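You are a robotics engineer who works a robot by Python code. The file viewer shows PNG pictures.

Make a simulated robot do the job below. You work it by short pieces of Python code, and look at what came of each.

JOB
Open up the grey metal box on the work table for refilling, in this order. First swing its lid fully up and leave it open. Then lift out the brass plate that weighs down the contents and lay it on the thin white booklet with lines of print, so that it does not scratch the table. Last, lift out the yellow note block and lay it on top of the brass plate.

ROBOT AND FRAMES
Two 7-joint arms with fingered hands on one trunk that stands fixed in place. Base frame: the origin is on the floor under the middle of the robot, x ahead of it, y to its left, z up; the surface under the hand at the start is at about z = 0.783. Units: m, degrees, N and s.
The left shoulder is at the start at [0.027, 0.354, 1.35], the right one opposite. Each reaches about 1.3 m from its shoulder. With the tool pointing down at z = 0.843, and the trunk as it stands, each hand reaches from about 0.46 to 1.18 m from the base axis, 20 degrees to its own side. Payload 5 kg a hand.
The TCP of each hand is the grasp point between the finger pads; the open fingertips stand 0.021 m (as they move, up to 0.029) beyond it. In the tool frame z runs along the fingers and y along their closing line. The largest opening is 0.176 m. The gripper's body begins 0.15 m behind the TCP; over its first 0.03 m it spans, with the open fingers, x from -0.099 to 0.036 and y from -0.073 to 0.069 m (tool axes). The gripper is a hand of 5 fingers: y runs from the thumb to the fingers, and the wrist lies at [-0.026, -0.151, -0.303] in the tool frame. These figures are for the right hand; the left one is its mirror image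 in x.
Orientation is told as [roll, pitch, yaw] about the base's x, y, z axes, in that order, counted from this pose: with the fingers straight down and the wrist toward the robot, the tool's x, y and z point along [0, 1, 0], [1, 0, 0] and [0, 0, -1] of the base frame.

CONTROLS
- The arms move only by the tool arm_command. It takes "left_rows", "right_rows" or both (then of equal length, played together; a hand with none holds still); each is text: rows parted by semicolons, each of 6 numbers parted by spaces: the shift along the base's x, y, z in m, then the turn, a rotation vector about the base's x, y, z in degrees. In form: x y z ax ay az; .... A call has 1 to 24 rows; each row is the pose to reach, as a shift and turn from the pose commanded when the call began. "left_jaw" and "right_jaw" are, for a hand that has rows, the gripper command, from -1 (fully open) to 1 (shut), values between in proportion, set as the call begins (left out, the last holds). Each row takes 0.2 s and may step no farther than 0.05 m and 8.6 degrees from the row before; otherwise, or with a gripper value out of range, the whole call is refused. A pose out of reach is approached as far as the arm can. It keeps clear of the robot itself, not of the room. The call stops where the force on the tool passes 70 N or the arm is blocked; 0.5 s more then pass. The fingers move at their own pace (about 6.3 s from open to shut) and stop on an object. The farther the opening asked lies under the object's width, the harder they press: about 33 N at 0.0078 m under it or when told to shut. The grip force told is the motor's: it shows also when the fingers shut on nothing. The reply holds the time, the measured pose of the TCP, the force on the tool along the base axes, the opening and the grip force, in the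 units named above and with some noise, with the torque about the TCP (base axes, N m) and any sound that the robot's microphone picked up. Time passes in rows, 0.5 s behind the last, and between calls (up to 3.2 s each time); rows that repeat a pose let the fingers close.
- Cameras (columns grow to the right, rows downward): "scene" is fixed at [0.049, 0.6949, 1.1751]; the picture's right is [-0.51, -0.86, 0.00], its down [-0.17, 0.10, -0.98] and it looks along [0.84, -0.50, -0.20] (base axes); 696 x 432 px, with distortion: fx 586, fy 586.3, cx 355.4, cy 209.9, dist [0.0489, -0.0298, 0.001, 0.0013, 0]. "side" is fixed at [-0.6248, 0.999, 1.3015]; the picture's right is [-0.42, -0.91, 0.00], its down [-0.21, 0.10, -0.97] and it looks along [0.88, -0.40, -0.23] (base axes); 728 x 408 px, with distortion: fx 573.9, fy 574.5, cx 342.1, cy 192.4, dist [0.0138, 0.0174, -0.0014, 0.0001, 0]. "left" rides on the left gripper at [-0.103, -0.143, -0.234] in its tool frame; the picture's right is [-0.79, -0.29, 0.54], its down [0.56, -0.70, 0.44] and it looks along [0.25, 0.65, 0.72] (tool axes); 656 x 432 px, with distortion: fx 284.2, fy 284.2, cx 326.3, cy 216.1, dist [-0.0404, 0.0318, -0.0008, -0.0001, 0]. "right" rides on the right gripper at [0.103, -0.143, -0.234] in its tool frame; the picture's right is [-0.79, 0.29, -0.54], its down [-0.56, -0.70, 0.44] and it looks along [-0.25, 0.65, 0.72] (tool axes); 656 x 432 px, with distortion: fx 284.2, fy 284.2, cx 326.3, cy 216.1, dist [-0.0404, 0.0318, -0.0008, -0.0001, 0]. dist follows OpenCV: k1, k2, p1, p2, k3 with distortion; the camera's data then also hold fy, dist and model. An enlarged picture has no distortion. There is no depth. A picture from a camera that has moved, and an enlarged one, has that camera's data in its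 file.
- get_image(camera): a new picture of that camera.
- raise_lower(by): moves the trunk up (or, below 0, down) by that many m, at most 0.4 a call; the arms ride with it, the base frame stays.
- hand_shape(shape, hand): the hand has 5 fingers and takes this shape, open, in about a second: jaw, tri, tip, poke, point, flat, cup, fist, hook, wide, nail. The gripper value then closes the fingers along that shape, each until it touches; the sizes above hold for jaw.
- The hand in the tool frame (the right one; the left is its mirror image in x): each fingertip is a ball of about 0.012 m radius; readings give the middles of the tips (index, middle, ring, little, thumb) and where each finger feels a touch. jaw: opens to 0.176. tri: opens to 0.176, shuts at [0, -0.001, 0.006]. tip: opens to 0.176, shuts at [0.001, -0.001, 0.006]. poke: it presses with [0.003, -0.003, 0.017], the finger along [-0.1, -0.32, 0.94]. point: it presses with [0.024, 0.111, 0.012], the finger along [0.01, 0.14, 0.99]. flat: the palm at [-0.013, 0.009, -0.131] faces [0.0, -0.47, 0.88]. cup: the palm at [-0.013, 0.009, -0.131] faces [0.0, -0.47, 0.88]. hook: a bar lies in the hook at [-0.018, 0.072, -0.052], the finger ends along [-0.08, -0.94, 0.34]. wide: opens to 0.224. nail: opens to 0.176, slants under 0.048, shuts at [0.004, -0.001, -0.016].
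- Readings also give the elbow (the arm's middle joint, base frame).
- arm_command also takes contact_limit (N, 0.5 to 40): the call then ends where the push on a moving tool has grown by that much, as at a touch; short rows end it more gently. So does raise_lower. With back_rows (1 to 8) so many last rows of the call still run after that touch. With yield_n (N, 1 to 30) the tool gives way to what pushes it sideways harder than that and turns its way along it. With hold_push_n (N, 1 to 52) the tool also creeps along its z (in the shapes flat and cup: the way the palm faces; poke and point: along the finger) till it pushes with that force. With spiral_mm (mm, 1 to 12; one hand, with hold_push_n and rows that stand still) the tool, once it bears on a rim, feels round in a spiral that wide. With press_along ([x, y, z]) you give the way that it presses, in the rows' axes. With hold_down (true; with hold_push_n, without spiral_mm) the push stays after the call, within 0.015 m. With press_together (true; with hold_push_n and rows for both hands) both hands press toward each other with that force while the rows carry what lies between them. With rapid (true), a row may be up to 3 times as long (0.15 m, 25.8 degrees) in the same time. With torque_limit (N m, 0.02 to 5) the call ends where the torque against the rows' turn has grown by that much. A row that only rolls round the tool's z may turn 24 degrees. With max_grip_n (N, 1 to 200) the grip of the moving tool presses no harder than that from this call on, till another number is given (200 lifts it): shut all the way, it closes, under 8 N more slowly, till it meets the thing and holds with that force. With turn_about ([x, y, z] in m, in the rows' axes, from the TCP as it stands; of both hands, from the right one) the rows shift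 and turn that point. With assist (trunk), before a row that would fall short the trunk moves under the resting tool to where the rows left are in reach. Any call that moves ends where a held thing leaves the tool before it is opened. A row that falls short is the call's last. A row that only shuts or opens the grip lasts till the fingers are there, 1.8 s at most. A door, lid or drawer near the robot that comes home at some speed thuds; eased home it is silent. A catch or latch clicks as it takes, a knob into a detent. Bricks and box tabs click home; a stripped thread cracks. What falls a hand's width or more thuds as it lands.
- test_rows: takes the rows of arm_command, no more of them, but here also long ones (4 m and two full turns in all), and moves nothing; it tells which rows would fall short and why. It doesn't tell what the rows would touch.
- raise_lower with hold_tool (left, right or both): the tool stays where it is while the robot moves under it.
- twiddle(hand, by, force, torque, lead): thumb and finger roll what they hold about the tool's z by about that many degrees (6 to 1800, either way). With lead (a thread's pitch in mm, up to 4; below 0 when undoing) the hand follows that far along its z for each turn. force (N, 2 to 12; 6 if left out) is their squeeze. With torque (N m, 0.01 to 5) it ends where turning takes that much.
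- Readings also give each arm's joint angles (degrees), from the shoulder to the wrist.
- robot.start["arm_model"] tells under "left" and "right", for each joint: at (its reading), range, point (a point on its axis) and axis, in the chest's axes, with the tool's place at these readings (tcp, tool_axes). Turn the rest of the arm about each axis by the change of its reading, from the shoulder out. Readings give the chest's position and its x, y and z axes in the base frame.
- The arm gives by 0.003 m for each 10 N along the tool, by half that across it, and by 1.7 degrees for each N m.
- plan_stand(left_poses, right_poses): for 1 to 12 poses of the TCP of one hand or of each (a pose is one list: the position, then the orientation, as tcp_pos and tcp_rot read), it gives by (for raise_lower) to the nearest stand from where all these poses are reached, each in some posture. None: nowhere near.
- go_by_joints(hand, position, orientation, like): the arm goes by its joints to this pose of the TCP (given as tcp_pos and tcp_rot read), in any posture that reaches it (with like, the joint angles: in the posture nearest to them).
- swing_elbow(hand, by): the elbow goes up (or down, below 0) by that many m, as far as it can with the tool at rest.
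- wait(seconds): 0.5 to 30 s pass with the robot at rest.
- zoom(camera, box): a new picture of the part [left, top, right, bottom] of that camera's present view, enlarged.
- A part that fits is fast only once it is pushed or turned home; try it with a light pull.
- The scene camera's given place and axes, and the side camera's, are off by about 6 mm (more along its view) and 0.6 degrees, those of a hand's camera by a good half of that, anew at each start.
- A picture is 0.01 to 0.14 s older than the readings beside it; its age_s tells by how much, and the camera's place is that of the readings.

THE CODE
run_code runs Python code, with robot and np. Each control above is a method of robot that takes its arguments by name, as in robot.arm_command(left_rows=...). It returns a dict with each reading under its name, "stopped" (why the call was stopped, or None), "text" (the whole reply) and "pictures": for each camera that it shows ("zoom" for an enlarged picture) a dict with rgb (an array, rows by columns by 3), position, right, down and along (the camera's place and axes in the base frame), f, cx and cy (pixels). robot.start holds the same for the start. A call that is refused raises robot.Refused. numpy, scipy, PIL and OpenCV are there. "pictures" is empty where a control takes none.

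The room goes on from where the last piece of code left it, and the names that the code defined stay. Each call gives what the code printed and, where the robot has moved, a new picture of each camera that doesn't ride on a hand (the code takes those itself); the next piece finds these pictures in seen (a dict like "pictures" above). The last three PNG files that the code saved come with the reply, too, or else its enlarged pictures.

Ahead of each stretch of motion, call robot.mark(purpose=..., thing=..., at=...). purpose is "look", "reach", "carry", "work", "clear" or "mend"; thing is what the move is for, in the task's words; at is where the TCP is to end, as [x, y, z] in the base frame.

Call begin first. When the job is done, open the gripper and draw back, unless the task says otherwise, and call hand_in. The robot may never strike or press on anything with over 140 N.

Request:
begin()

```text
The code runs in /workdir/runs/start0.
time: 0.0
left_tcp_pos: [0.6246, 0.6739, 1.1804]
left_tcp_rot: [0.2, 0.0, 0.3]
left_ft_force: [-0.1, 0.4, 0.6]
left_ft_torque: [-0.01, 0.01, -0.01]
left_finger_gap: 0.1758
left_finger_force: 0.0
left_shape: jaw
left_fingertips: [[-0.0109, 0.0991, 0.0059], [0.0185, 0.0997, 0.007], [0.0488, 0.1014, 0.0002], [0.0753, 0.097, -0.0321], [-0.0002, -0.101, 0.0038]]
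left_joint angles: [20.4, 69.6, 14.4, 116.8, 70.1, -93.9, 20.2]
left_elbow: [0.1152, 0.8247, 1.2072]
right_tcp_pos: [0.7643, -0.0101, 1.1883]
right_tcp_rot: [0.0, 0.0, 0.0]
right_ft_force: [0.1, 0.1, 0.3]
right_ft_torque: [-0.02, 0.0, -0.01]
right_finger_gap: 0.1757
right_finger_force: 0.0
right_shape: jaw
right_fingertips: [[0.0099, 0.0998, 0.0058], [-0.019, 0.1003, 0.0072], [-0.0485, 0.1008, -0.0001], [-0.0751, 0.0981, -0.0325], [-0.0005, -0.1014, 0.0038]]
right_joint angles: [74.1, 8.2, -51.0, 101.4, 34.8, -115.1, 59.7]
right_elbow: [0.5139, -0.4001, 1.2227]
trunk travel left (down, up): [-0.508, 0.293]
chest position: [0.0268, 0.0011, 1.3503]
chest axes: [[0.9991, 0.0004, -0.0417], [-0.0004, 1.0, -0.0001], [0.0417, 0.0001, 0.9991]]
at 0 s; pictures: scene, side
```

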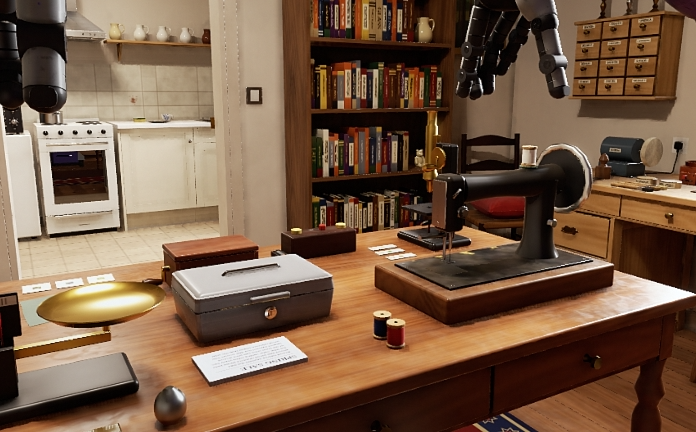

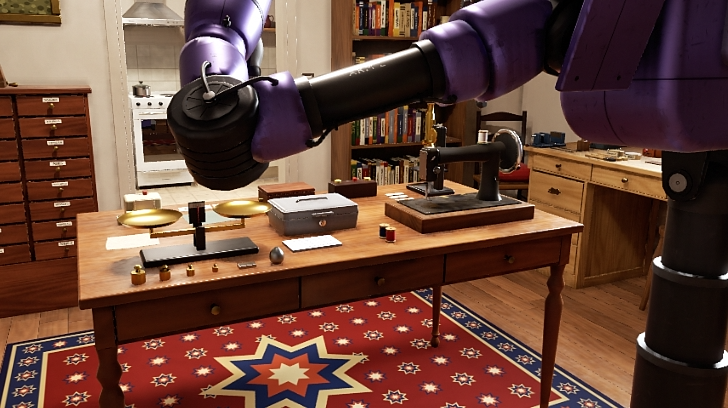

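```python
from PIL import Image
import json
print(robot.start.keys())
print(robot.start['arm_model'])
def save(p,name): Image.fromarray(np.asarray(p['rgb']).astype(np.uint8)).save(name)
z1=robot.zoom(camera='scene',box=[150,220,360,400])['pictures']['zoom']; save(z1,'z1.png')
l0=robot.get_image(camera='left')['pictures']['left']; save(l0,'l0.png')
r0=robot.get_image(camera='right')['pictures']['right']; save(r0,'r0.png')
for p in (z1,l0,r0): print({k:v for k,v in p.items() if k!='rgb'}, p['rgb'].shape)
```

```text
dict_keys(['stopped', 'text', 'time', 'left_tcp_pos', 'left_tcp_rot', 'left_ft_force', 'left_ft_torque', 'left_finger_gap', 'left_finger_force', 'left_shape', 'left_fingertips', 'left_joint angles', 'left_elbow', 'right_tcp_pos', 'right_tcp_rot', 'right_ft_force', 'right_ft_torque', 'right_finger_gap', 'right_finger_force', 'right_shape', 'right_fingertips', 'right_joint angles', 'right_elbow', 'trunk travel left (down, up)', 'chest position', 'chest axes', 'pictures', 'arm_model'])
{'left': {'at': [20.45, 69.63, 14.42, 116.8, 70.13, -93.9, 20.21], 'range': [[-66.0, 170.0], [-23.0, 147.0], [-147.0, 147.0], [2.0, 144.0], [-164.0, 164.0], [-115.0, 115.0], [-172.0, 172.0]], 'point': [[0.0006, 0.2682, 0.0], [0.0006, 0.354, 0.0], [0.0195, 0.4944, -0.0485], [0.0937, 0.8251, -0.1409], [0.2106, 0.8064, -0.0457], [0.4215, 0.6982, 0.1592], [0.457, 0.6984, 0.1171]], 'axis': [[0.0, -1.0, -0.0001], [0.9319, 0.0, 0.3627], [-0.1262, -0.9375, 0.3242], [0.5614, -0.337, -0.7558], [-0.6731, 0.3454, -0.654], [-0.2619, -0.9383, -0.2259], [-0.6442, -0.0043, 0.7648]], 'slides': [False, False, False, False, False, False, False], 'tcp': [0.5885, 0.6734, -0.1349], 'tool_axes': [[-0.0025, 1.0, 0.0035], [0.9985, 0.0023, 0.0542], [0.0542, 0.0037, -0.9985]]}, 'right': {'at': [74.14, 8.22,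 -50.95, 101.44, 34.79, -115.09, 59.68], 'range': [[-66.0, 170.0], [-23.0, 147.0], [-147.0, 147.0], [2.0, 144.0], [-164.0, 164.0], [-115.0, 115.0], [-172.0, 172.0]], 'point': [[0.0006, -0.2686, -0.0001], [0.0006, -0.3543, -0.0001], [0.1438, -0.3757, -0.0385], [0.4877, -0.3974, -0.1069], [0.5353, -0.2817, -0.0207], [0.559, -0.0368, 0.1733], [0.5945, -0.0368, 0.1313]], 'axis': [[0.0, -1.0, -0.0001], [-0.2594, 0.0001, -0.9658], [0.9558, -0.143, -0.2567], [0.1144, -0.6236, 0.7733], [0.0758, 0.7816, 0.6191], [0.6592, -0.5051, 0.5571], [0.6454, -0.0001, -0.7638]], 'slides': [False, False, False, False, False, False, False], 'tcp': [0.7264, -0.0106, -0.1204], 'tool_axes': [[0.0004, 1.0, 0.0002], [0.9984, -0.0004, 0.0558], [0.0558, 0.0001, -0.9984]]}}
{'position': array([0.049 , 0.6949, 1.1751]), 'right': array([-0.509 , -0.8608,  0.    ]), 'down': array([-0.1722,  0.1018, -0.9798]), 'along': array([ 0.8434, -0.4987, -0.2001]), 'f': 1421.5, 'cx': 590.4, 'cy': -24.2, 'age_s': 0.096} (434, 696, 3)
{'position': array([0.4813, 0.5703, 1.4161]), 'right': array([-0.285 , -0.7906, -0.5419]), 'down': array([-0.705 ,  0.5559, -0.4403]), 'along': array([ 0.6495,  0.2566, -0.7158]), 'f': 284.2, 'cx': 326.3, 'cy': 216.1, 'fy': 284.2, 'dist': array([-0.0404,  0.0318, -0.0008, -0.0001,  0.    ]), 'model': 'radial', 'age_s': 0.091} (432, 656, 3)
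{'position': array([0.6219, 0.0934, 1.4218]), 'right': array([ 0.2866, -0.7912,  0.5403]), 'down': array([-0.7013, -0.5575, -0.4443]), 'along': array([ 0.6527, -0.2516, -0.7146]), 'f': 284.2, 'cx': 326.3, 'cy': 216.1, 'fy': 284.2, 'dist': array([-0.0404,  0.0318, -0.0008, -0.0001,  0.    ]), 'model': 'radial', 'age_s': 0.089} (432, 656, 3)
at 0 s; pictures: z1.png, l0.png, r0.png
```

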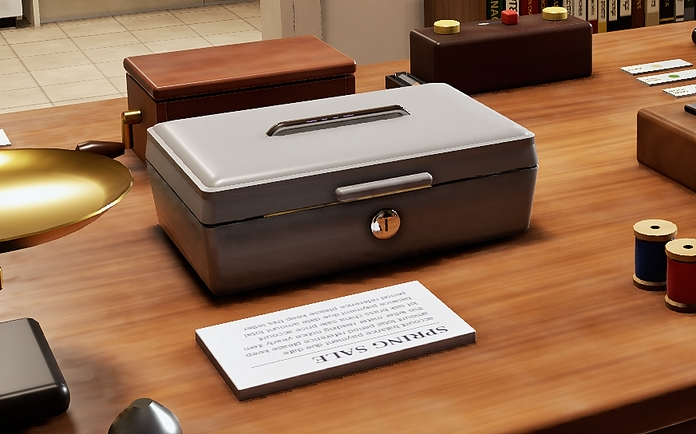

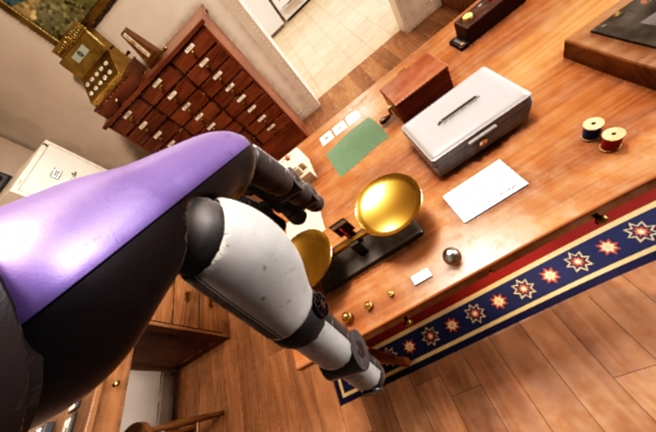

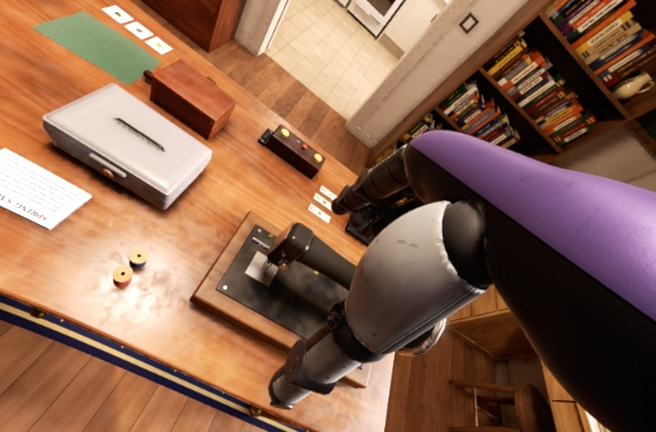

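```python
zl=robot.zoom(camera='left',box=[385,55,555,225])['pictures']['zoom']; save(zl,'zl.png')
zr=robot.zoom(camera='right',box=[0,60,250,240])['pictures']['zoom']; save(zr,'zr.png')
zs=robot.zoom(camera='side',box=[250,175,380,260])['pictures']['zoom']; save(zs,'zs.png')
for p in (zl,zr,zs): print({k:v for k,v in p.items() if k!='rgb'}, p['rgb'].shape)
```

```text
{'position': array([0.4813, 0.5703, 1.4161]), 'right': array([-0.285 , -0.7906, -0.5419]), 'down': array([-0.705 ,  0.5559, -0.4403]), 'along': array([ 0.6495,  0.2566, -0.7158]), 'f': 722.2, 'cx': -41.3, 'cy': 413.8, 'age_s': 0.091} (437, 656, 3)
{'position': array([0.6219, 0.0934, 1.4218]), 'right': array([ 0.2866, -0.7912,  0.5403]), 'down': array([-0.7013, -0.5575, -0.4443]), 'along': array([ 0.6527, -0.2516, -0.7146]), 'f': 683.2, 'cx': 797.6, 'cy': 378.8, 'age_s': 0.089} (437, 656, 3)
{'position': array([-0.6248,  0.999 ,  1.3015]), 'right': array([-0.4154, -0.9096,  0.    ]), 'down': array([-0.2109,  0.0963, -0.9728]), 'along': array([ 0.8849, -0.4041, -0.2318]), 'f': 2761.3, 'cx': 494.2, 'cy': 83.6, 'age_s': 0.092} (409, 728, 3)
at 0 s; pictures: zl.png, zr.png, zs.png
```

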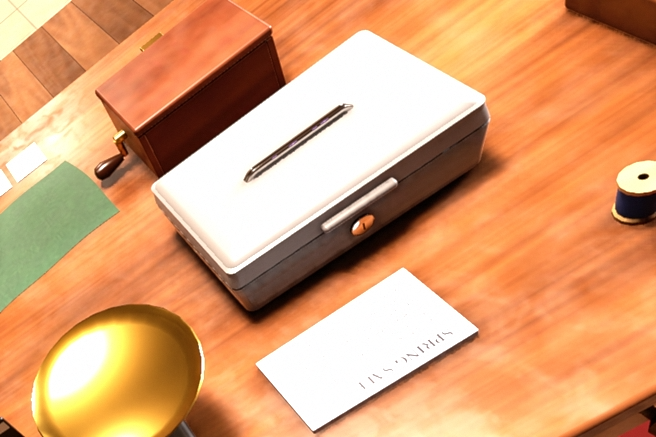

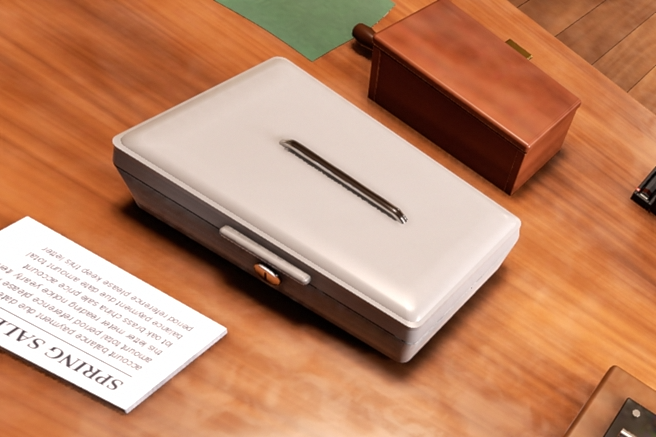

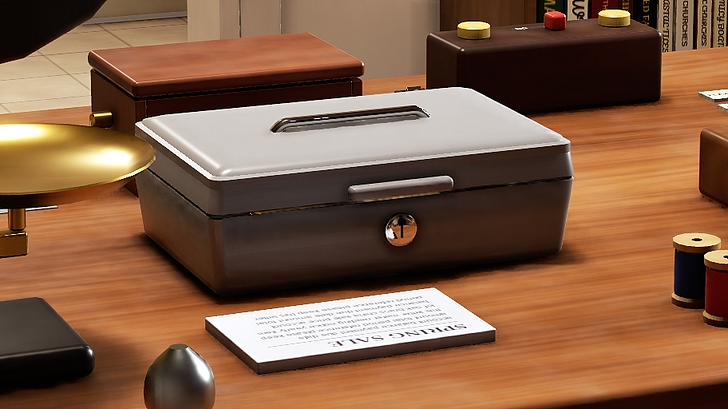

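```python
import cv2
def ray(p,uv):
    u,v=uv
    if 'dist' in p:
        K=np.array([[p['f'],0,p['cx']],[0,p.get('fy',p['f']),p['cy']],[0,0,1.]])
        x,y=cv2.undistortPoints(np.array([[[u,v]]],float),K,np.array(p['dist']))[0,0]
    else:
        x=(u-p['cx'])/p['f']; y=(v-p['cy'])/p['f']
    d=np.array(p['right'])*x+np.array(p['down'])*y+np.array(p['along'])
    return np.array(p['position']),d/np.linalg.norm(d)
def proj(p,X):
    d=np.array(X,float)-p['position']
    x,y,z=d@p['right'],d@p['down'],d@p['along']
    x/=z;y/=z
    if 'dist' in p:
        k1,k2,p1,p2,k3=p['dist']; r2=x*x+y*y
        f=1+k1*r2+k2*r2*r2
        x,y=x*f+2*p1*x*y+p2*(r2+2*x*x), y*f+p1*(r2+2*y*y)+2*p2*x*y
    return np.array([p['f']*x+p['cx'],p.get('fy',p['f'])*y+p['cy']])
def tri(obs):
    A=np.zeros((3,3));b=np.zeros(3)
    for p,uv in obs:
        o,d=ray(p,uv);M=np.eye(3)-np.outer(d,d);A+=M;b+=M@o
    X=np.linalg.solve(A,b)
    res=[np.round(1000*np.linalg.norm((np.eye(3)-np.outer(ray(p,uv)[1],ray(p,uv)[1]))@(X-ray(p,uv)[0])),1) for p,uv in obs]
    return X.round(4),res
def onz(p,uv,z):
    o,d=ray(p,uv); return (o+d*(z-o[2])/d[2]).round(4)
pts={
'book_backL':[(z1,(196,330)),(zl,(257,363)),(zr,(27,216)),(zs,(206,318))],
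'book_backR':[(z1,(417,280)),(zl,(404,267)),(zr,(227,329)),(zs,(434,288))],
'book_frontR':[(z1,(475,331)),(zl,(479,329)),(zr,(126,410)),(zs,(495,329))],
'book_frontL':[(z1,(238,390)),(zl,(313,430)),(zs,(257,363))],
'lock':[(z1,(386,223)),(zl,(364,225)),(zr,(267,273)),(zs,(401,229))],
'tabL':[(z1,(338,193)),(zl,(324,227)),(zr,(221,231)),(zs,(350,191))],
'tabR':[(z1,(431,178)),(zl,(396,181)),(zr,(309,279)),(zs,(452,181))],
'lidFL':[(z1,(206,190)),(zl,(230,272)),(zr,(114,141)),(zs,(214,178))],
'lidFR':[(z1,(534,134)),(zl,(486,98)),(zr,(414,326)),(zs,(570,141))],
'lidBL':[(z1,(148,128)),(zl,(152,186)),(zr,(279,56)),(zs,(136,122))],
'lidBR':[(z1,(442,83)),(zl,(364,29)),(zr,(521,221)),(zs,(466,87))],
'hdlL':[(z1,(268,133)),(zl,(246,180)),(zr,(281,142)),(zs,(272,130))],
'hdlR':[(z1,(409,112)),(zl,(352,106)),(zr,(406,221)),(zs,(429,115))],
'woodFLtop':[(z1,(156,88)),(zl,(135,128)),(zr,(374,36)),(zs,(136,85))],
'woodFRtop':[(z1,(356,63)),(zl,(271,28)),(zr,(528,146)),(zs,(364,63))],
}
for k,v in pts.items(): print(k,tri(v), tri([o for o in v if o[0] is zl or o[0] is zr]) if len(v)==4 else '')
```

```text
book_backL (array([0.8828, 0.4952, 0.7832]), [np.float64(7.7), np.float64(3.0), np.float64(3.5), np.float64(5.8)]) (array([0.8804, 0.495 , 0.7904]), [np.float64(1.1), np.float64(1.1)])
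book_backR (array([0.8851, 0.3448, 0.7816]), [np.float64(7.3), np.float64(3.4), np.float64(2.7), np.float64(6.1)]) (array([0.8829, 0.3454, 0.7884]), [np.float64(1.4), np.float64(1.4)])
book_frontR (array([0.7947, 0.3445, 0.7818]), [np.float64(6.3), np.float64(3.4), np.float64(2.4), np.float64(5.8)]) (array([0.7933, 0.3448, 0.7881]), [np.float64(1.7), np.float64(1.7)])
book_frontL (array([0.7993, 0.4927, 0.7786]), [np.float64(6.3), np.float64(1.2), np.float64(5.2)]) 
lock (array([0.9312, 0.3482, 0.808 ]), [np.float64(8.1), np.float64(2.5), np.float64(3.7), np.float64(5.7)]) (array([0.929 , 0.3494, 0.8148]), [np.float64(0.1), np.float64(0.1)])
tabL (array([0.9297, 0.3825, 0.8373]), [np.float64(7.7), np.float64(4.8), np.float64(3.3), np.float64(6.2)]) (array([0.9267, 0.3829, 0.8449]), [np.float64(2.5), np.float64(2.5)])
tabR (array([0.9318, 0.3131, 0.8351]), [np.float64(8.2), np.float64(2.5), np.float64(4.1), np.float64(5.1)]) (array([0.9297, 0.3148, 0.8419]), [np.float64(0.1), np.float64(0.1)])
lidFL (array([0.9377, 0.4696, 0.8531]), [np.float64(7.7), np.float64(3.0), np.float64(2.9), np.float64(5.5)]) (array([0.9356, 0.47  , 0.8584]), [np.float64(1.3), np.float64(1.3)])
lidFR (array([0.9378, 0.2264, 0.8513]), [np.float64(7.5), np.float64(3.5), np.float64(3.6), np.float64(5.4)]) (array([0.9351, 0.2285, 0.8589]), [np.float64(0.7), np.float64(0.7)])
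lidBL (array([1.0978, 0.4694, 0.8524]), [np.float64(9.0), np.float64(3.2), np.float64(4.3), np.float64(5.9)]) (array([1.0933, 0.4699, 0.86  ]), [np.float64(0.5), np.float64(0.5)])
lidBR (array([1.1005, 0.2259, 0.8511]), [np.float64(7.8), np.float64(3.1), np.float64(3.1), np.float64(6.8)]) (array([1.0955, 0.2273, 0.8587]), [np.float64(0.0), np.float64(0.0)])
hdlL (array([1.0161, 0.4031, 0.8592]), [np.float64(8.5), np.float64(3.5), np.float64(3.4), np.float64(5.9)]) (array([1.0133, 0.4042, 0.8653]), [np.float64(1.3), np.float64(1.3)])
hdlR (array([1.0182, 0.2919, 0.857 ]), [np.float64(8.3), np.float64(2.0), np.float64(4.0), np.float64(5.2)]) (array([1.0163, 0.2939, 0.8624]), [np.float64(0.3), np.float64(0.3)])
woodFLtop (array([1.1856, 0.442 , 0.8574]), [np.float64(9.5), np.float64(4.9), np.float64(4.8), np.float64(6.6)]) (array([1.1793, 0.4427, 0.8666]), [np.float64(1.5), np.float64(1.5)])
woodFRtop (array([1.1858, 0.271 , 0.8553]), [np.float64(10.1), np.float64(2.4), np.float64(5.4), np.float64(5.3)]) (array([1.1824, 0.2738, 0.8618]), [np.float64(0.7), np.float64(0.7)])
at 0 s; pictures: none, as the robot has not moved
```

```python
a=robot.zoom(camera='scene',box=[215,255,331,327])['pictures']['zoom']; save(a,'a.png')
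b=robot.zoom(camera='right',box=[65,110,175,190])['pictures']['zoom']; save(b,'b.png')
c=robot.zoom(camera='left',box=[425,85,535,160])['pictures']['zoom']; save(c,'c.png')
for p in (a,b,c): print({k:v for k,v in p.items() if k!='rgb'}, p['rgb'].shape)
```

```text
{'position': array([0.049 , 0.6949, 1.1751]), 'right': array([-0.509 , -0.8608,  0.    ]), 'down': array([-0.1722,  0.1018, -0.9798]), 'along': array([ 0.8434, -0.4987, -0.2001]), 'f': 3524.5, 'cx': 842.5, 'cy': -269.3, 'age_s': 0.096} (434, 696, 3)
{'position': array([0.6219, 0.0934, 1.4218]), 'right': array([ 0.2866, -0.7912,  0.5403]), 'down': array([-0.7013, -0.5575, -0.4443]), 'along': array([ 0.6527, -0.2516, -0.7146]), 'f': 1532.9, 'cx': 1451.9, 'cy': 578.5, 'age_s': 0.089} (437, 656, 3)
{'position': array([0.4813, 0.5703, 1.4161]), 'right': array([-0.285 , -0.7906, -0.5419]), 'down': array([-0.705 ,  0.5559, -0.4403]), 'along': array([ 0.6495,  0.2566, -0.7158]), 'f': 1631.1, 'cx': -563.3, 'cy': 760.7, 'age_s': 0.091} (437, 656, 3)
at 0 s; pictures: a.png, b.png, c.png
```

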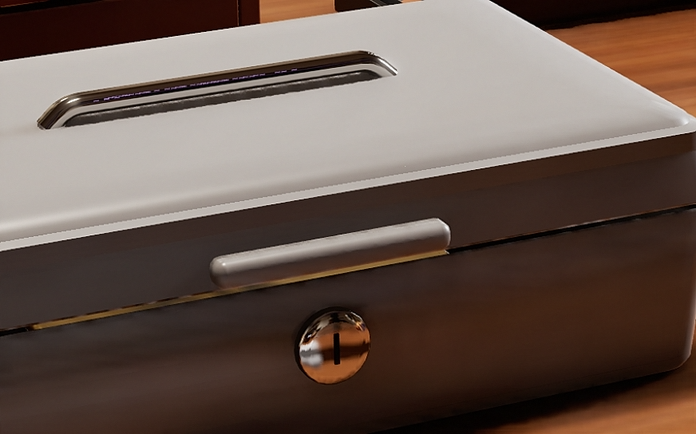

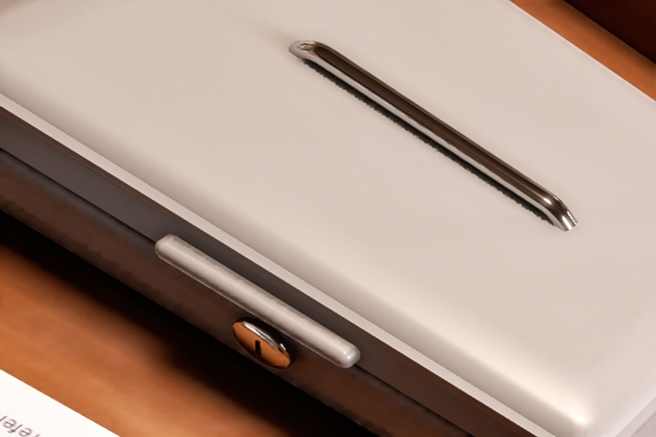

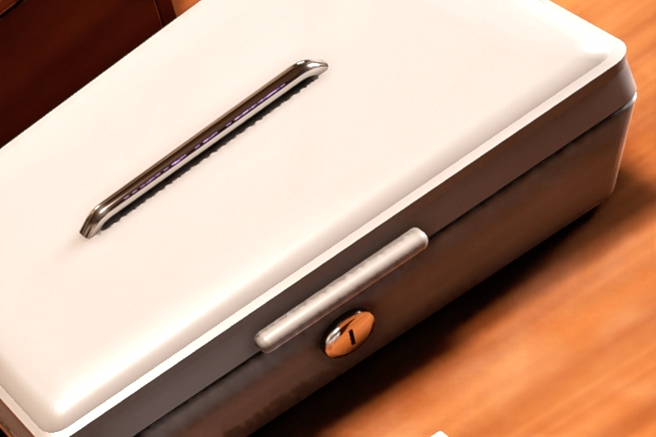

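```python
from scipy.optimize import least_squares
from scipy.spatial.transform import Rotation as R
camid=lambda p: {0.049:0,-0.625:1,0.481:2,0.622:3}[round(float(p['position'][0]),3)]
pts2=dict(pts)
pts2['lock']=[(a,(336,349)),(b,(258,348)),(c,(352,337)),(zs,(402,230))]
pts2['hdlL']=[(a,(45,126)),(b,(294,50)),(c,(87,235)),(zs,(274,130))]
pts2['hdlR']=[(a,(390,74)),(b,(570,226)),(c,(323,68)),(zs,(427,116))]
pts2['tabL']=[(a,(220,267)),(b,(165,246)),(c,(264,340)),(zs,(353,190))]
pts2['tabR']=[(a,(441,229)),(b,(347,356)),(c,(419,237)),(zs,(449,181))]
pts2['spoolB']=[(z1,(655,228)),(zl,(643,177)),(zs,(697,241)),(r0,(138,257))]
pts2['woodBLtop']=[(z1,(124,59)),(zl,(96,92)),(zs,(89,52)),(r0,(181,59))]
pts2['woodBRtop']=[(z1,(312,35)),(zr,(581,100)),(zs,(313,34))]
def adj(p,x):
    q=dict(p); Rm=R.from_rotvec(x[3:]).as_matrix()
    q['position']=p['position']+x[:3]
    for k in('right','down','along'): q[k]=Rm@p[k]
    return q
names=list(pts2)
X0=np.array([tri(pts2[n])[0] for n in names])
def resid(v):
    C=v[:24].reshape(4,6);X=v[24:].reshape(-1,3);r=[]
    for i,n in enumerate(names):
        for p,uv in pts2[n]:
            q=adj(p,C[camid(p)]);o,d=ray(q,uv)
            e=(np.eye(3)-np.outer(d,d))@(X[i]-o); r+=list(e/0.001)
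    for j in range(4):
        s=1 if j<2 else .55
        r+=list(C[j,:3]/(0.004*s))+list(C[j,3:]/np.radians(0.4*s))
    return np.array(r)
sol=least_squares(resid,np.r_[np.zeros(24),X0.ravel()],loss='soft_l1')
C=sol.x[:24].reshape(4,6);X=sol.x[24:].reshape(-1,3)
print(np.round(C[:,:3]*1000,1),np.round(np.degrees(C[:,3:]),2))
for n,x in zip(names,X): print(n,x.round(4),[float(t) for t in tri([(adj(p,C[camid(p)]),uv) for p,uv in pts2[n]])[1]])
A=lambda p: adj(p,C[camid(p)])
def onx(p,uv,x):
    o,d=ray(p,uv); return (o+d*(x-o[0])/d[0]).round(4)
xb=X[names.index('book_frontL')][0]
print('book top/bot',onx(A(z1),(238,390),xb),onx(A(z1),(239,401),xb),onx(A(zs),(257,363),xb),onx(A(zs),(257,374),xb))
```

```text
[[-2.3  3.1  2.4]
 [ 1.  -1.9 -0.1]
 [-2.1 -0.4  0.7]
 [ 3.2  0.1 -1.5]] [[-0.16 -0.23  0.28]
 [-0.41 -0.12 -0.07]
 [-0.04 -0.1  -0.08]
 [ 0.04  0.09 -0.25]]
book_backL [0.883  0.4936 0.7881] [0.2, 0.3, 0.6, 0.3]
book_backR [0.8845 0.3438 0.7878] [0.3, 0.3, 0.2, 0.5]
book_frontR [0.7946 0.3435 0.7878] [0.2, 0.3, 0.2, 0.2]
book_frontL [0.7938 0.4935 0.7876] [0.1, 0.1, 0.2]
lock [0.9289 0.3473 0.8133] [0.2, 0.1, 0.4, 0.4]
tabL [0.9295 0.3801 0.8431] [0.0, 0.4, 0.4, 0.2]
tabR [0.9295 0.3144 0.8423] [0.4, 0.2, 0.3, 0.3]
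lidFL [0.9377 0.4682 0.858 ] [0.2, 0.3, 0.7, 0.5]
lidFR [0.936  0.2262 0.8583] [0.2, 0.4, 1.0, 0.6]
lidBL [1.0971 0.468  0.8576] [0.3, 0.5, 0.2, 0.4]
lidBR [1.0971 0.226  0.8585] [0.9, 1.9, 0.8, 1.8]
hdlL [1.0147 0.4013 0.8639] [0.3, 0.5, 0.8, 0.7]
hdlR [1.0162 0.2923 0.8625] [0.3, 0.5, 0.7, 0.4]
woodFLtop [1.1838 0.4407 0.863 ] [0.3, 2.1, 1.3, 1.2]
woodFRtop [1.1823 0.2707 0.8624] [1.0, 0.8, 1.0, 0.4]
spoolB [0.8148 0.1973 0.8198] [0.5, 1.4, 0.3, 1.6]
woodBLtop [1.2946 0.4417 0.8624] [0.4, 1.5, 0.7, 0.8]
woodBRtop [1.2937 0.2694 0.8631] [1.2, 0.9, 2.1]
book top/bot [0.7938 0.4936 0.7878] [0.7938 0.4933 0.7809] [0.7938 0.4934 0.7875] [0.7938 0.4935 0.7809]
at 0 s; pictures: none, as the robot has not moved
```

```python
Aa,Ab,Ac=A(a),A(b),A(c)
# lines along y : intersect projections in the x-z plane
def xz(obs):
    M=[];r=[]
    for p,uv in obs:
        o,d=ray(p,uv); n=np.array([-d[2],d[0]]);n/=np.linalg.norm(n);M.append(n);r.append(n@o[[0,2]])
    s=np.linalg.lstsq(np.array(M),np.array(r),rcond=None)[0]
    return s.round(4),((np.array(M)@s-r)*1000).round(1)
print('seam',xz([(Aa,(560,231)),(Ab,(60,185)),(Ac,(540,163))]))
print('lid top front edge',xz([(Aa,(560,156)),(Ab,(60,143)),(Ac,(540,126))]))
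print('tab root top',xz([(Aa,(330,237)),(Ab,(260,285)),(Ac,(335,281))]))
print('tab lower-front silhouettes')
for p,uv in [(Aa,(330,267)),(Ab,(250,310)),(Ac,(345,301))]:
    print([onx(p,uv,x)[2] for x in (0.922,0.925,0.928,0.931)])
print('box bottom', onz(A(z1),(400,259),0.781), onz(A(zs),(400,274),0.781))
print('scale pan R', tri([(A(zl),(118,378)),(A(zs),(25,152)),(A(z1),(-20,190))]))
sc=robot.start['pictures']['scene']; sd=robot.start['pictures']['side']
print({k:v for k,v in sc.items() if k!='rgb'})
print('pan centre', tri([(A(l0),(388,203)),(A(sc),(101,300)),(A(sd),(242,207))]))
print('egg', tri([(A(l0),(452,256)),(A(sc),(170,405)),(A(sd),(277,256))]))
print('spoolR', tri([(A(l0),(614,133)),(A(sc),(396,322)),(A(r0),(122,274))]))
print('pan edge', onz(A(zl),(200,345),0.87), onz(A(zl),(150,308),0.87))
print('sew base corners', onz(A(r0),(191,299),0.825), onz(A(r0),(250,211),0.825), tri([(A(r0),(191,299)),(A(sc),(447,299))]))
print('sew head', tri([(A(r0),(297,226)),(A(sc),(442,175))]))
```

```text
seam (array([0.9332, 0.8338]), array([-0., -0.,  0.]))
lid top front edge (array([0.9331, 0.856 ]), array([-0.5, -1.6,  2. ]))
tab root top (array([0.9343, 0.8441]), array([-0.2, -0.4,  0.6]))
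tab lower-front silhouettes
[np.float64(0.8402), np.float64(0.839), np.float64(0.8378), np.float64(0.8367)]
[np.float64(0.8488), np.float64(0.843), np.float64(0.8372), np.float64(0.8315)]
[np.float64(0.8447), np.float64(0.8408), np.float64(0.837), np.float64(0.8331)]
box bottom [0.9401 0.3329 0.781 ] [0.9399 0.3439 0.781 ]
scale pan R (array([0.872 , 0.606 , 0.9045]), [np.float64(2.5), np.float64(2.4), np.float64(4.8)])
{'position': array([0.049 , 0.6949, 1.1751]), 'right': array([-0.509 , -0.8608,  0.    ]), 'down': array([-0.1722,  0.1018, -0.9798]), 'along': array([ 0.8434, -0.4987, -0.2001]), 'f': 586.0, 'cx': 355.4, 'cy': 209.9, 'fy': 586.3, 'dist': array([ 0.0489, -0.0298,  0.001 ,  0.0013,  0.    ]), 'model': 'radial', 'age_s': 0.096}
pan centre (array([0.8734, 0.6095, 0.9029]), [np.float64(3.3), np.float64(2.4), np.float64(1.1)])
egg (array([0.7359, 0.5585, 0.8001]), [np.float64(0.3), np.float64(0.7), np.float64(0.9)])
spoolR (array([0.7748, 0.1975, 0.8211]), [np.float64(1.4), np.float64(0.6), np.float64(1.0)])
pan edge [0.878  0.5303 0.87  ] [0.9467 0.5453 0.87  ]
sew base corners [0.7899 0.074  0.825 ] [1.0345 0.0721 0.825 ] (array([0.791 , 0.0769, 0.831 ]), [np.float64(3.8), np.float64(3.8)])
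sew head (array([ 0.9234, -0.004 ,  1.0247]), [np.float64(1.9), np.float64(1.9)])
at 0 s; pictures: none, as the robot has not moved
```

```python
h1=robot.zoom(camera='scene',box=[430,0,610,112])['pictures']['zoom']; save(h1,'h1.png')
h2=robot.zoom(camera='scene',box=[0,0,200,125])['pictures']['zoom']; save(h2,'h2.png')
print(robot.plan_stand(left_poses=[[0.95,0.347,0.86,0,-50,0],[1.15,0.347,1.0,0,-20,0],[1.02,0.347,0.82,0,0,0],[1.02,0.347,0.82,0,0,-90],[0.84,0.42,0.80,0,0,0]]))
print(robot.plan_stand(left_poses=[[1.15,0.347,1.0,0,-5,0]]))
print('table front edge',onz(A(sc),(400,386),0.781),onz(A(l0),(560,215),0.781))
```

```text
{'stopped': None, 'text': 'by: None', 'by': None, 'pictures': {}}
{'stopped': None, 'text': 'by: None', 'by': None, 'pictures': {}}
table front edge [0.6622 0.2668 0.781 ] [0.7062 0.3487 0.781 ]
at 0 s; pictures: scene, side, h1.png, h2.png
```

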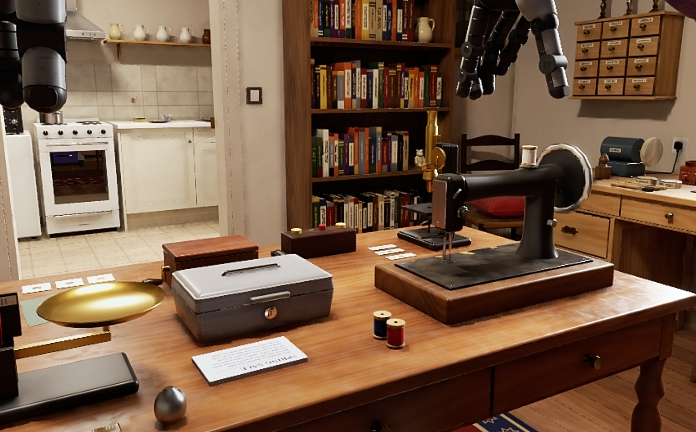

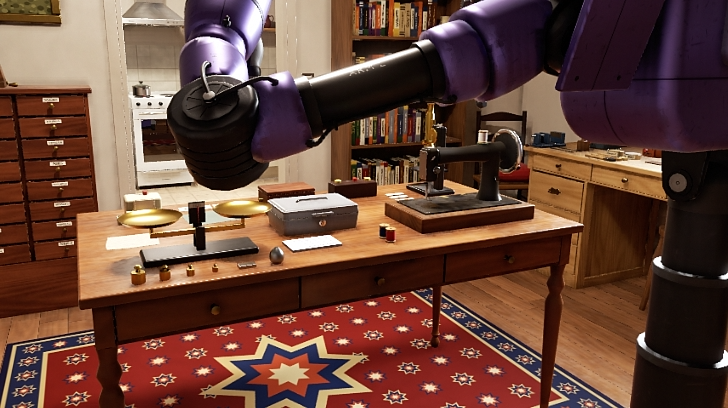

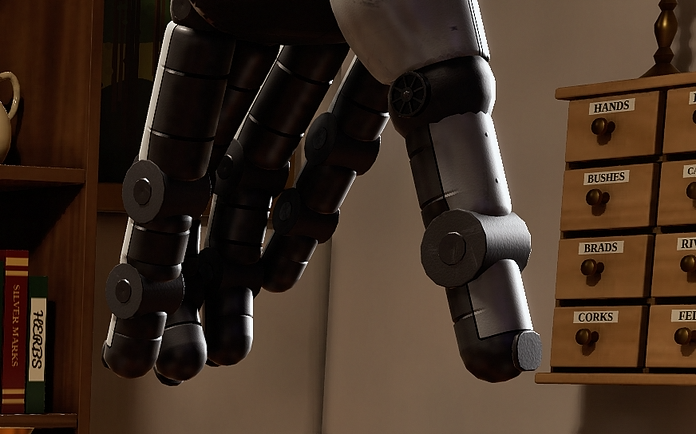

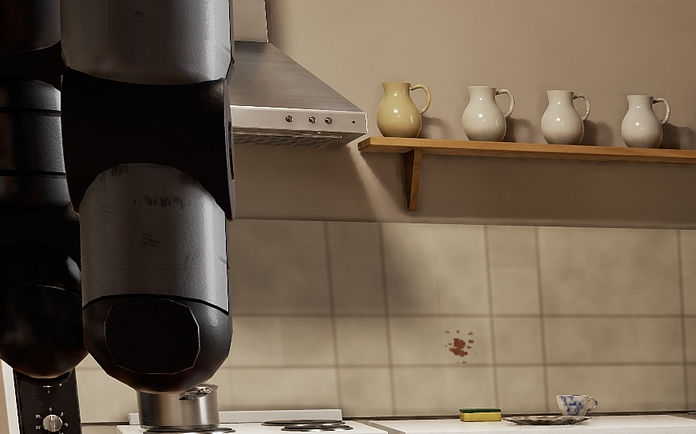

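```python
def ps(p,hand='left'): return robot.plan_stand(**{hand+'_poses':[p]})['by']
for p in [[0.95,0.347,0.86,0,-50,0],[0.95,0.347,0.86,0,-40,0],[1.15,0.347,1.0,0,-20,0],[1.15,0.347,1.0,0,-30,0],[1.18,0.347,1.0,0,-30,0],[1.2,0.347,1.0,0,-40,0],[1.02,0.347,0.82,0,0,0],[1.05,0.347,0.80,0,0,0],[1.02,0.347,0.82,0,0,-45],[1.02,0.347,0.82,0,0,-90],[1.02,0.347,0.82,0,0,90],[0.84,0.42,0.80,0,0,0],[0.84,0.42,0.80,0,0,-90]]:
    print(p,ps(p),ps(p,'right'))
print('edge',onz(A(sc),(400,383),0.781),onz(A(sc),(600,323),0.781),onz(A(sd),(300,268),0.781))
```

```text
[0.95, 0.347, 0.86, 0, -50, 0] 0.0 -0.4
[0.95, 0.347, 0.86, 0, -40, 0] 0.0 -0.3
[1.15, 0.347, 1.0, 0, -20, 0] -0.2 None
[1.15, 0.347, 1.0, 0, -30, 0] -0.3 None
[1.18, 0.347, 1.0, 0, -30, 0] -0.3 None
[1.2, 0.347, 1.0, 0, -40, 0] -0.4 None
[1.02, 0.347, 0.82, 0, 0, 0] -0.4 None
[1.05, 0.347, 0.8, 0, 0, 0] -0.4 None
[1.02, 0.347, 0.82, 0, 0, -45] -0.4 None
[1.02, 0.347, 0.82, 0, 0, -90] None None
[1.02, 0.347, 0.82, 0, 0, 90] None None
[0.84, 0.42, 0.8, 0, 0, 0] 0.0 None
[0.84, 0.42, 0.8, 0, 0, -90] -0.4 None
edge [0.6692 0.262  0.781 ] [ 0.6752 -0.1657  0.781 ] [0.6753 0.5168 0.781 ]
at 0 s; pictures: scene, side
```

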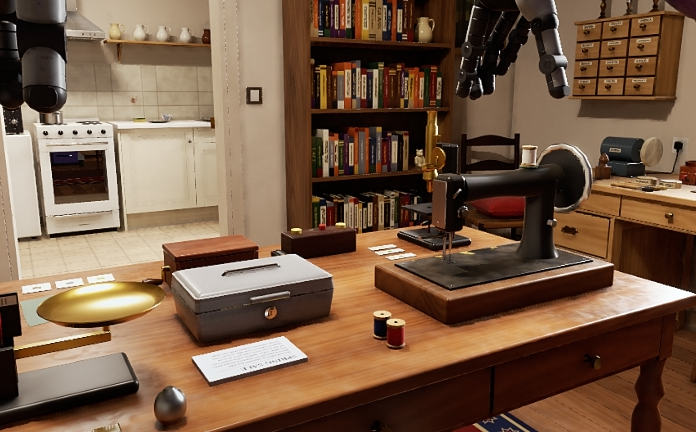

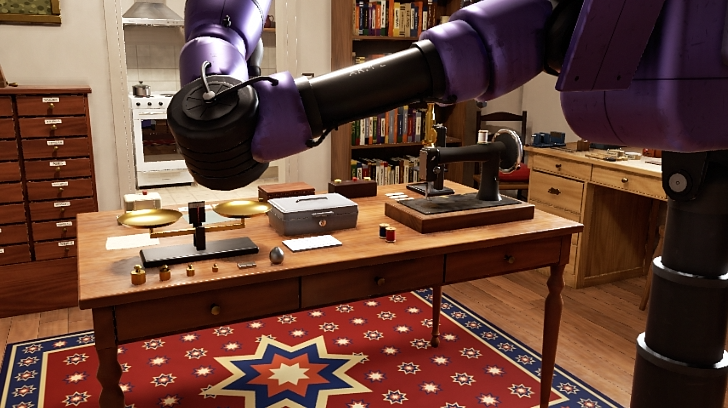

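```python
AM=robot.start['arm_model']
R0=np.array([[0,1,0],[1,0,0],[0,0,-1.]]).T  # columns tool axes
def Rtool(rpy): return R.from_euler('xyz',rpy,degrees=True).as_matrix()@R0
def rpy_of(M): return R.from_matrix(M@R0.T).as_euler('xyz',degrees=True)
def chest(r): return np.array(r['chest position']),np.array(r['chest axes']).T
def fk(hand,q,ch,pts=False):
    m=AM[hand];Rm=np.eye(3);t=np.zeros(3);P=[]
    for i in range(7):
        ax=np.array(m['axis'][i]);ax/=np.linalg.norm(ax);p=np.array(m['point'][i])
        P.append(Rm@p+t)
        Ri=R.from_rotvec(ax*np.radians(q[i]-m['at'][i])).as_matrix()
        t=Rm@(p-Ri@p)+t;Rm=Rm@Ri
    pos=Rm@np.array(m['tcp'])+t;T=Rm@np.array(m['tool_axes']).T
    cp,cR=ch
    if pts: return cp+cR@pos,cR@T,[cp+cR@p for p in P]
    return cp+cR@pos,cR@T
ch0=chest(robot.start)
for h in('left','right'):
    o=fk(h,robot.start[h+'_joint angles'],ch0,True);print(o[0],rpy_of(o[1]),np.round(o[2],3))
def ik(hand,pos,M,ch,q0,w=0.0002):
    rg=np.array(AM[hand]['range'])
    def f(q):
        p,T=fk(hand,q,ch)
        return np.r_[(p-pos)*10,R.from_matrix(T@M.T).as_rotvec()*3,(q-q0)*w]
    s=least_squares(f,np.clip(q0,rg[:,0]+.5,rg[:,1]-.5),bounds=(rg[:,0],rg[:,1]))
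    return s.x.round(1),round(np.linalg.norm(s.fun[:3])/10,4),round(np.degrees(np.linalg.norm(s.fun[3:6])/3),1)
q0=np.array(robot.start['left_joint angles'])
for p in [[0.95,0.347,0.86,0,-50,0],[1.15,0.347,1.0,0,-20,0],[1.15,0.347,1.0,0,-30,0],[1.18,0.347,1.0,0,-30,0],[1.2,0.347,1.0,0,-40,0],[1.02,0.347,0.82,0,0,0],[1.02,0.347,0.82,0,-10,0],[1.05,0.347,0.80,0,0,0],[1.02,0.347,0.82,0,0,-45],[1.02,0.347,0.82,0,0,-90],[0.84,0.42,0.80,0,0,0],[0.84,0.42,0.80,0,0,-90]]:
    print(p,ik('left',np.array(p[:3]),Rtool(p[3:]),ch0,q0))
```

```text
[0.60883363 0.67465531 1.190086  ] [ 0.20420735 -0.65884925  0.14961502] [[0.027 0.269 1.35 ]
 [0.027 0.355 1.35 ]
 [0.044 0.495 1.301]
 [0.114 0.826 1.205]
 [0.235 0.807 1.295]
 [0.455 0.699 1.491]
 [0.488 0.7   1.447]]
[ 0.74733842 -0.00904059  1.19870383] [-0.0376751  -0.72399275 -0.0113357 ] [[ 0.028 -0.267  1.35 ]
 [ 0.028 -0.353  1.35 ]
 [ 0.169 -0.374  1.306]
 [ 0.51  -0.396  1.223]
 [ 0.561 -0.28   1.307]
 [ 0.593 -0.035  1.499]
 [ 0.626 -0.035  1.456]]
[0.95, 0.347, 0.86, 0, -50, 0] (array([ 13.3,  -0.8,   2.9,  91.5,   9.3, -16.5, -10.4]), np.float64(0.0), np.float64(0.0))
[1.15, 0.347, 1.0, 0, -20, 0] (array([ 60.5,  13.6, -26.3,  55. ,  16.7, -51.8,  16. ]), np.float64(0.0), np.float64(0.0))
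[1.15, 0.347, 1.0, 0, -30, 0] (array([ 52.8,  13.8, -22.2,  63.1,   9.2, -43.5,  18.6]), np.float64(0.0), np.float64(0.0))
[1.18, 0.347, 1.0, 0, -30, 0] (array([ 56.8,  11.9, -22.3,  54.8,   9.8, -39.7,  16.8]), np.float64(0.0), np.float64(0.0))
[1.2, 0.347, 1.0, 0, -40, 0] (array([ 52.5,   7.6, -13.4,  53.8,   1.9, -26.7,  13.6]), np.float64(0.0), np.float64(0.0))
[1.02, 0.347, 0.82, 0, 0, 0] (array([ 52.1,  15.9, -29.2,  58.8,  22.5, -65.1,  16.6]), np.float64(0.0), np.float64(0.0))
[1.02, 0.347, 0.82, 0, -10, 0] (array([ 44.4,  17.7, -26.8,  69. ,  16.3, -58. ,  20.1]), np.float64(0.0), np.float64(0.0))
[1.05, 0.347, 0.8, 0, 0, 0] (array([ 55.7,  12.9, -29.1,  48.1,  22.5, -59.5,  13.7]), np.float64(0.0), np.float64(0.0))
[1.02, 0.347, 0.82, 0, 0, -45] (array([ 62.2,  13.2, -20.5,  33.6,  51.8, -66.5, -50.5]), np.float64(0.0), np.float64(0.0))
[1.02, 0.347, 0.82, 0, 0, -90] (array([  74.5,    8.7,  -14.5,    8.8,   53.1,  -78.7, -101.9]), np.float64(0.0408), np.float64(8.6))
[0.84, 0.42, 0.8, 0, 0, 0] (array([ 30.8,  31. , -23.6,  93.3,  25.5, -73.8,  22.8]), np.float64(0.0), np.float64(0.0))
[0.84, 0.42, 0.8, 0, 0, -90] (array([ 52. ,  23.7, -20.1,  50.1,  67.7, -95.8, -86.9]), np.float64(0.0), np.float64(0.0))
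at 0 s; pictures: none, as the robot has not moved
```

```python
cmd={'left':[np.array([0.6246,0.6739,1.1804]),Rtool([0.1,0,0.15])]}
def fmt(poses,start):
    p0,M0=start
    return '; '.join(' '.join('%.5f'%v for v in np.r_[p-p0,np.degrees(R.from_matrix(M@M0.T).as_rotvec())]) for p,M in poses)
P=lambda x,y,z,r=0,p=0,w=0:(np.array([x,y,z],float),Rtool([r,p,w]))
path=[P(0.80,0.40,1.02,0,-30),P(0.93,0.347,0.87,0,-50),P(0.97,0.347,0.93,0,-50),P(1.05,0.347,1.0,0,-40),P(1.12,0.347,1.01,0,-35),P(1.17,0.347,1.01,0,-30),P(1.2,0.347,1.0,0,-30),P(1.15,0.347,1.06,0,-30),P(1.02,0.347,1.05,0,-10),P(1.02,0.347,0.9,0,0),P(1.02,0.347,0.82,0,0),P(1.05,0.347,0.80,0,0)]
print(robot.test_rows(left_rows=fmt(path,cmd['left']))['text'])
```

```text
every row is in reach
left fingertips at the last pose, as now bent (base frame): [[1.149, 0.336, 0.795], [1.149, 0.366, 0.794], [1.15, 0.395, 0.802], [1.147, 0.422, 0.834], [0.948, 0.347, 0.797]]
at 0 s; pictures: scene, side
```

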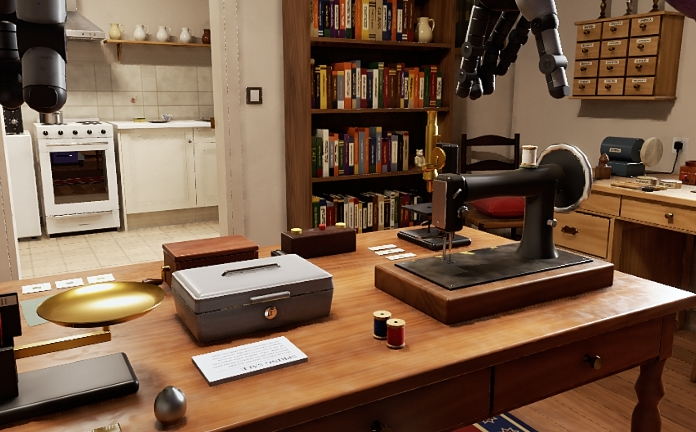

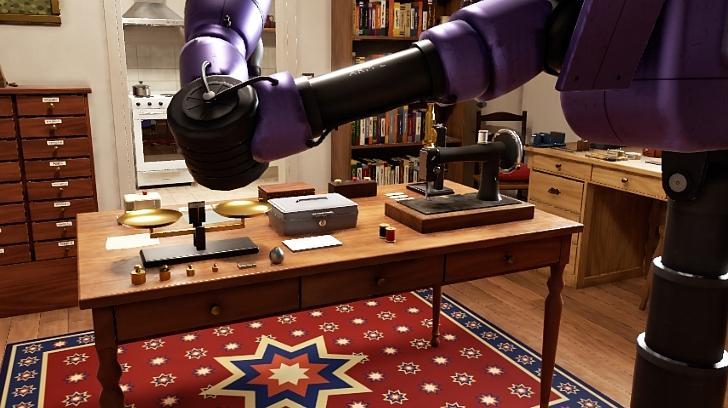

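```python
from scipy.interpolate import CubicSpline, PchipInterpolator
def jaw(g): return float(np.clip(1-2*g/0.176,-1,1))
def bez(ctrl,s):
    c=[np.array(x,float) for x in ctrl]
    while len(c)>1: c=[(1-s)*c[i]+s*c[i+1] for i in range(len(c)-1)]
    return c[0]
def ease(n,k=1.0):
    t=np.arange(1,n+1)/n; return (1-k)*t+k*(3*t*t-2*t**3)
def slerp(M0,M1,s): return R.from_rotvec(R.from_matrix(M1@M0.T).as_rotvec()*s).as_matrix()@M0
def curve(start,via,end,n,k=1.0):
    return [(bez([start[0]]+via+[end[0]],s),slerp(start[1],end[1],s)) for s in ease(n,k)]
last=robot.start
def tips(r=None):
    r=r or last
    return (np.array(r['left_tcp_pos'])+np.array(r['left_fingertips'])@Rtool(r['left_tcp_rot']).T).round(4)
def show(r):
    print('\n'.join(l for l in r['text'].split('\n') if not l.startswith('right_')))
def go(poses,quiet=False,**kw):
    global last
    r=robot.arm_command(left_rows=fmt(poses,cmd['left']),**kw); last=r
    if r['stopped'] or any(k in kw for k in('yield_n','hold_push_n')): cmd['left']=[np.array(r['left_tcp_pos']),Rtool(r['left_tcp_rot'])]
    else: cmd['left']=[poses[-1][0].copy(),poses[-1][1].copy()]
    if not quiet: show(r)
    print('stopped:',r['stopped'],'cmd',cmd['left'][0].round(4),rpy_of(cmd['left'][1]).round(1))
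    return r
M=Rtool([0,-57,0]); th=np.array([0,-0.037,0.010])
end=(np.array([0.893,0.368,0.828])-M@th,M)
path=curve(cmd['left'],[[0.70,0.47,1.10],[0.83,0.37,0.90]],end,24,0.8)
print(np.max(np.linalg.norm(np.diff([p for p,_ in path],axis=0),axis=1)))
t=robot.test_rows(left_rows=fmt(path,cmd['left']))['text'];print(t)
if t.startswith('every'):
    robot.mark(purpose='reach',thing='lip of the lid of the grey metal box',at=end[0].round(4).tolist())
    go(path,left_jaw=jaw(0.052)); print(tips())
    l1=robot.get_image(camera='left')['pictures']['left']; save(l1,'l1.png')
    s1=robot.zoom(camera='scene',box=[170,240,340,346])['pictures']['zoom']; save(s1,'s1.png')
```

```text
0.03528348642136748
every row is in reach
left fingertips at the last pose, as now bent (base frame): [[0.963, 0.357, 0.947], [0.964, 0.387, 0.946], [0.958, 0.416, 0.951], [0.93, 0.443, 0.966], [0.852, 0.368, 0.779]]
time: 5.3
left_tcp_pos: [0.9044, 0.3687, 0.8646]
left_tcp_rot: [0.2, -56.8, 0.0]
left_ft_force: [-1.0, -1.0, 1.4]
left_ft_torque: [0.08, 0.0, 0.06]
left_finger_gap: 0.0501
left_finger_force: 0.1
left_shape: jaw
left_fingertips: [[-0.01, 0.0378, 0.0065], [0.0191, 0.0392, 0.0069], [0.0481, 0.0401, 0.0002], [0.0744, 0.0432, -0.0204], [-0.0002, -0.0402, 0.0049]]
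left_joint angles: [5.5, 9.4, -4.4, 97.9, -31.6, -8.6, 40.6]
left_elbow: [0.101, 0.4348, 0.8618]
left joints allow a turn about the tool's z of: [130.0, -20.0]
trunk travel left (down, up): [-0.508, 0.293]
chest position: [0.0266, 0.001, 1.3501]
chest axes: [[0.9991, 0.0003, -0.0417], [-0.0003, 1.0, -0.0001], [0.0417, 0.0001, 0.9991]]
stopped: None cmd [0.9048 0.368  0.8645] [  0. -57.  -0.]
[[0.9306 0.3587 0.8927]
 [0.9316 0.3878 0.8937]
 [0.9264 0.4168 0.8981]
 [0.9108 0.443  0.9121]
 [0.8865 0.3685 0.8283]]
at 5 s; pictures: scene, side, l1.png, s1.png
```

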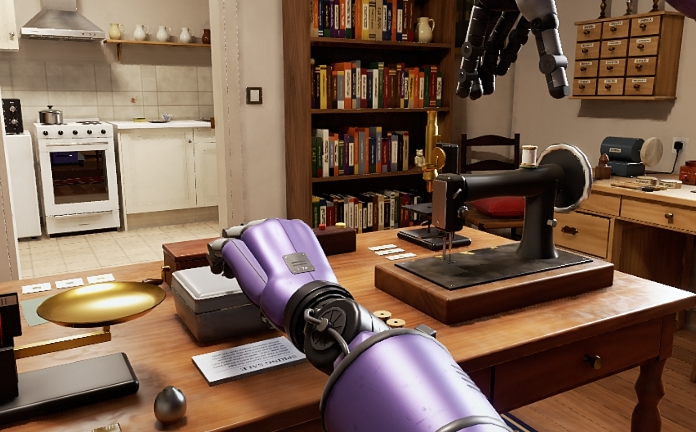

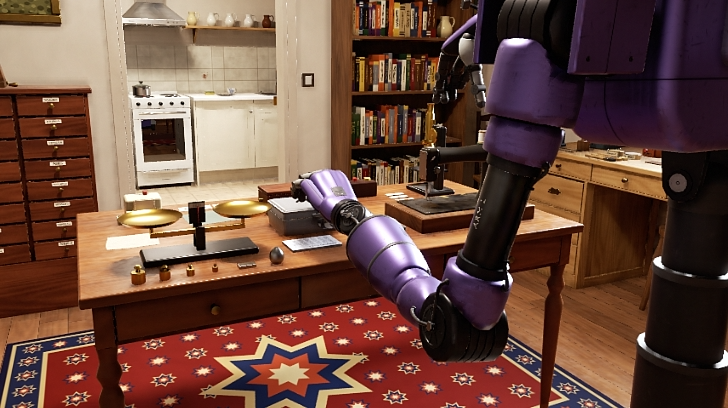

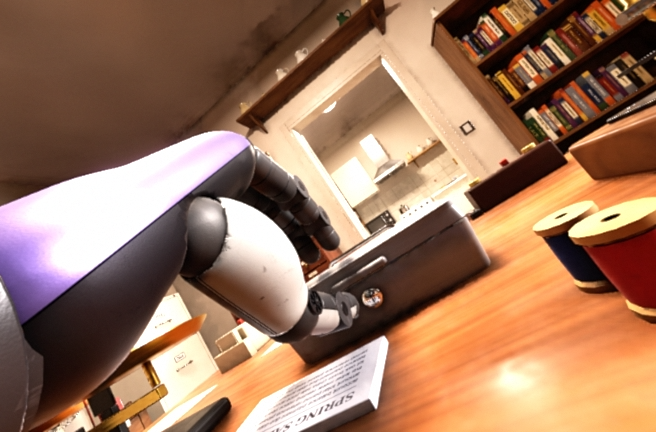

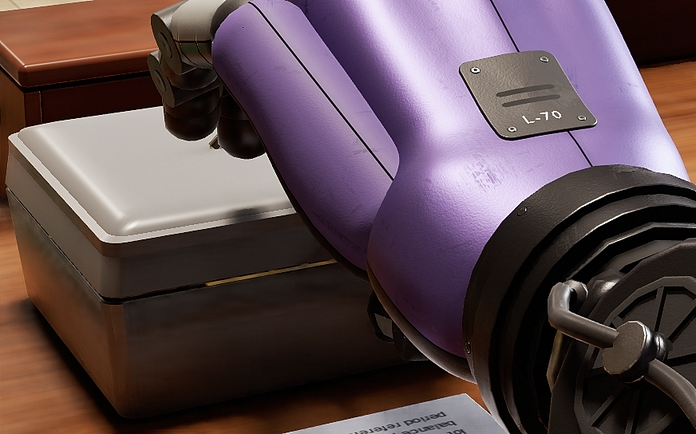

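```python
from PIL import ImageDraw
def over(p,pts,name,rad=None):
    im=Image.fromarray(np.asarray(p['rgb']).astype(np.uint8));d=ImageDraw.Draw(im)
    for i,X_ in enumerate(pts):
        u,v=proj(p,X_); rr=2
        if rad is not None and rad[i]: rr=rad[i]*p['f']/((np.array(X_)-p['position'])@p['along'])
        d.ellipse([u-rr,v-rr,u+rr,v+rr],outline=(0,255,0))
    im.save(name)
l2=robot.zoom(camera='left',box=[270,215,450,345])['pictures']['zoom']
T=tips()
over(l2,[X[names.index(n)] for n in('lock','tabL','tabR','lidFR','book_backR')]+[T[4],T[0]],'l2.png',[0,0,0,0,0,0.0133,0.012])
print(l2['position'])
l3=robot.zoom(camera='left',box=[340,180,500,320])['pictures']['zoom']
over(l3,[X[names.index(n)] for n in('lock','tabL','tabR','lidFR','book_backR','hdlR')],'l3.png')
```

```text
[0.6289 0.2656 0.8736]
at 5 s; pictures: l2.png, l3.png
```

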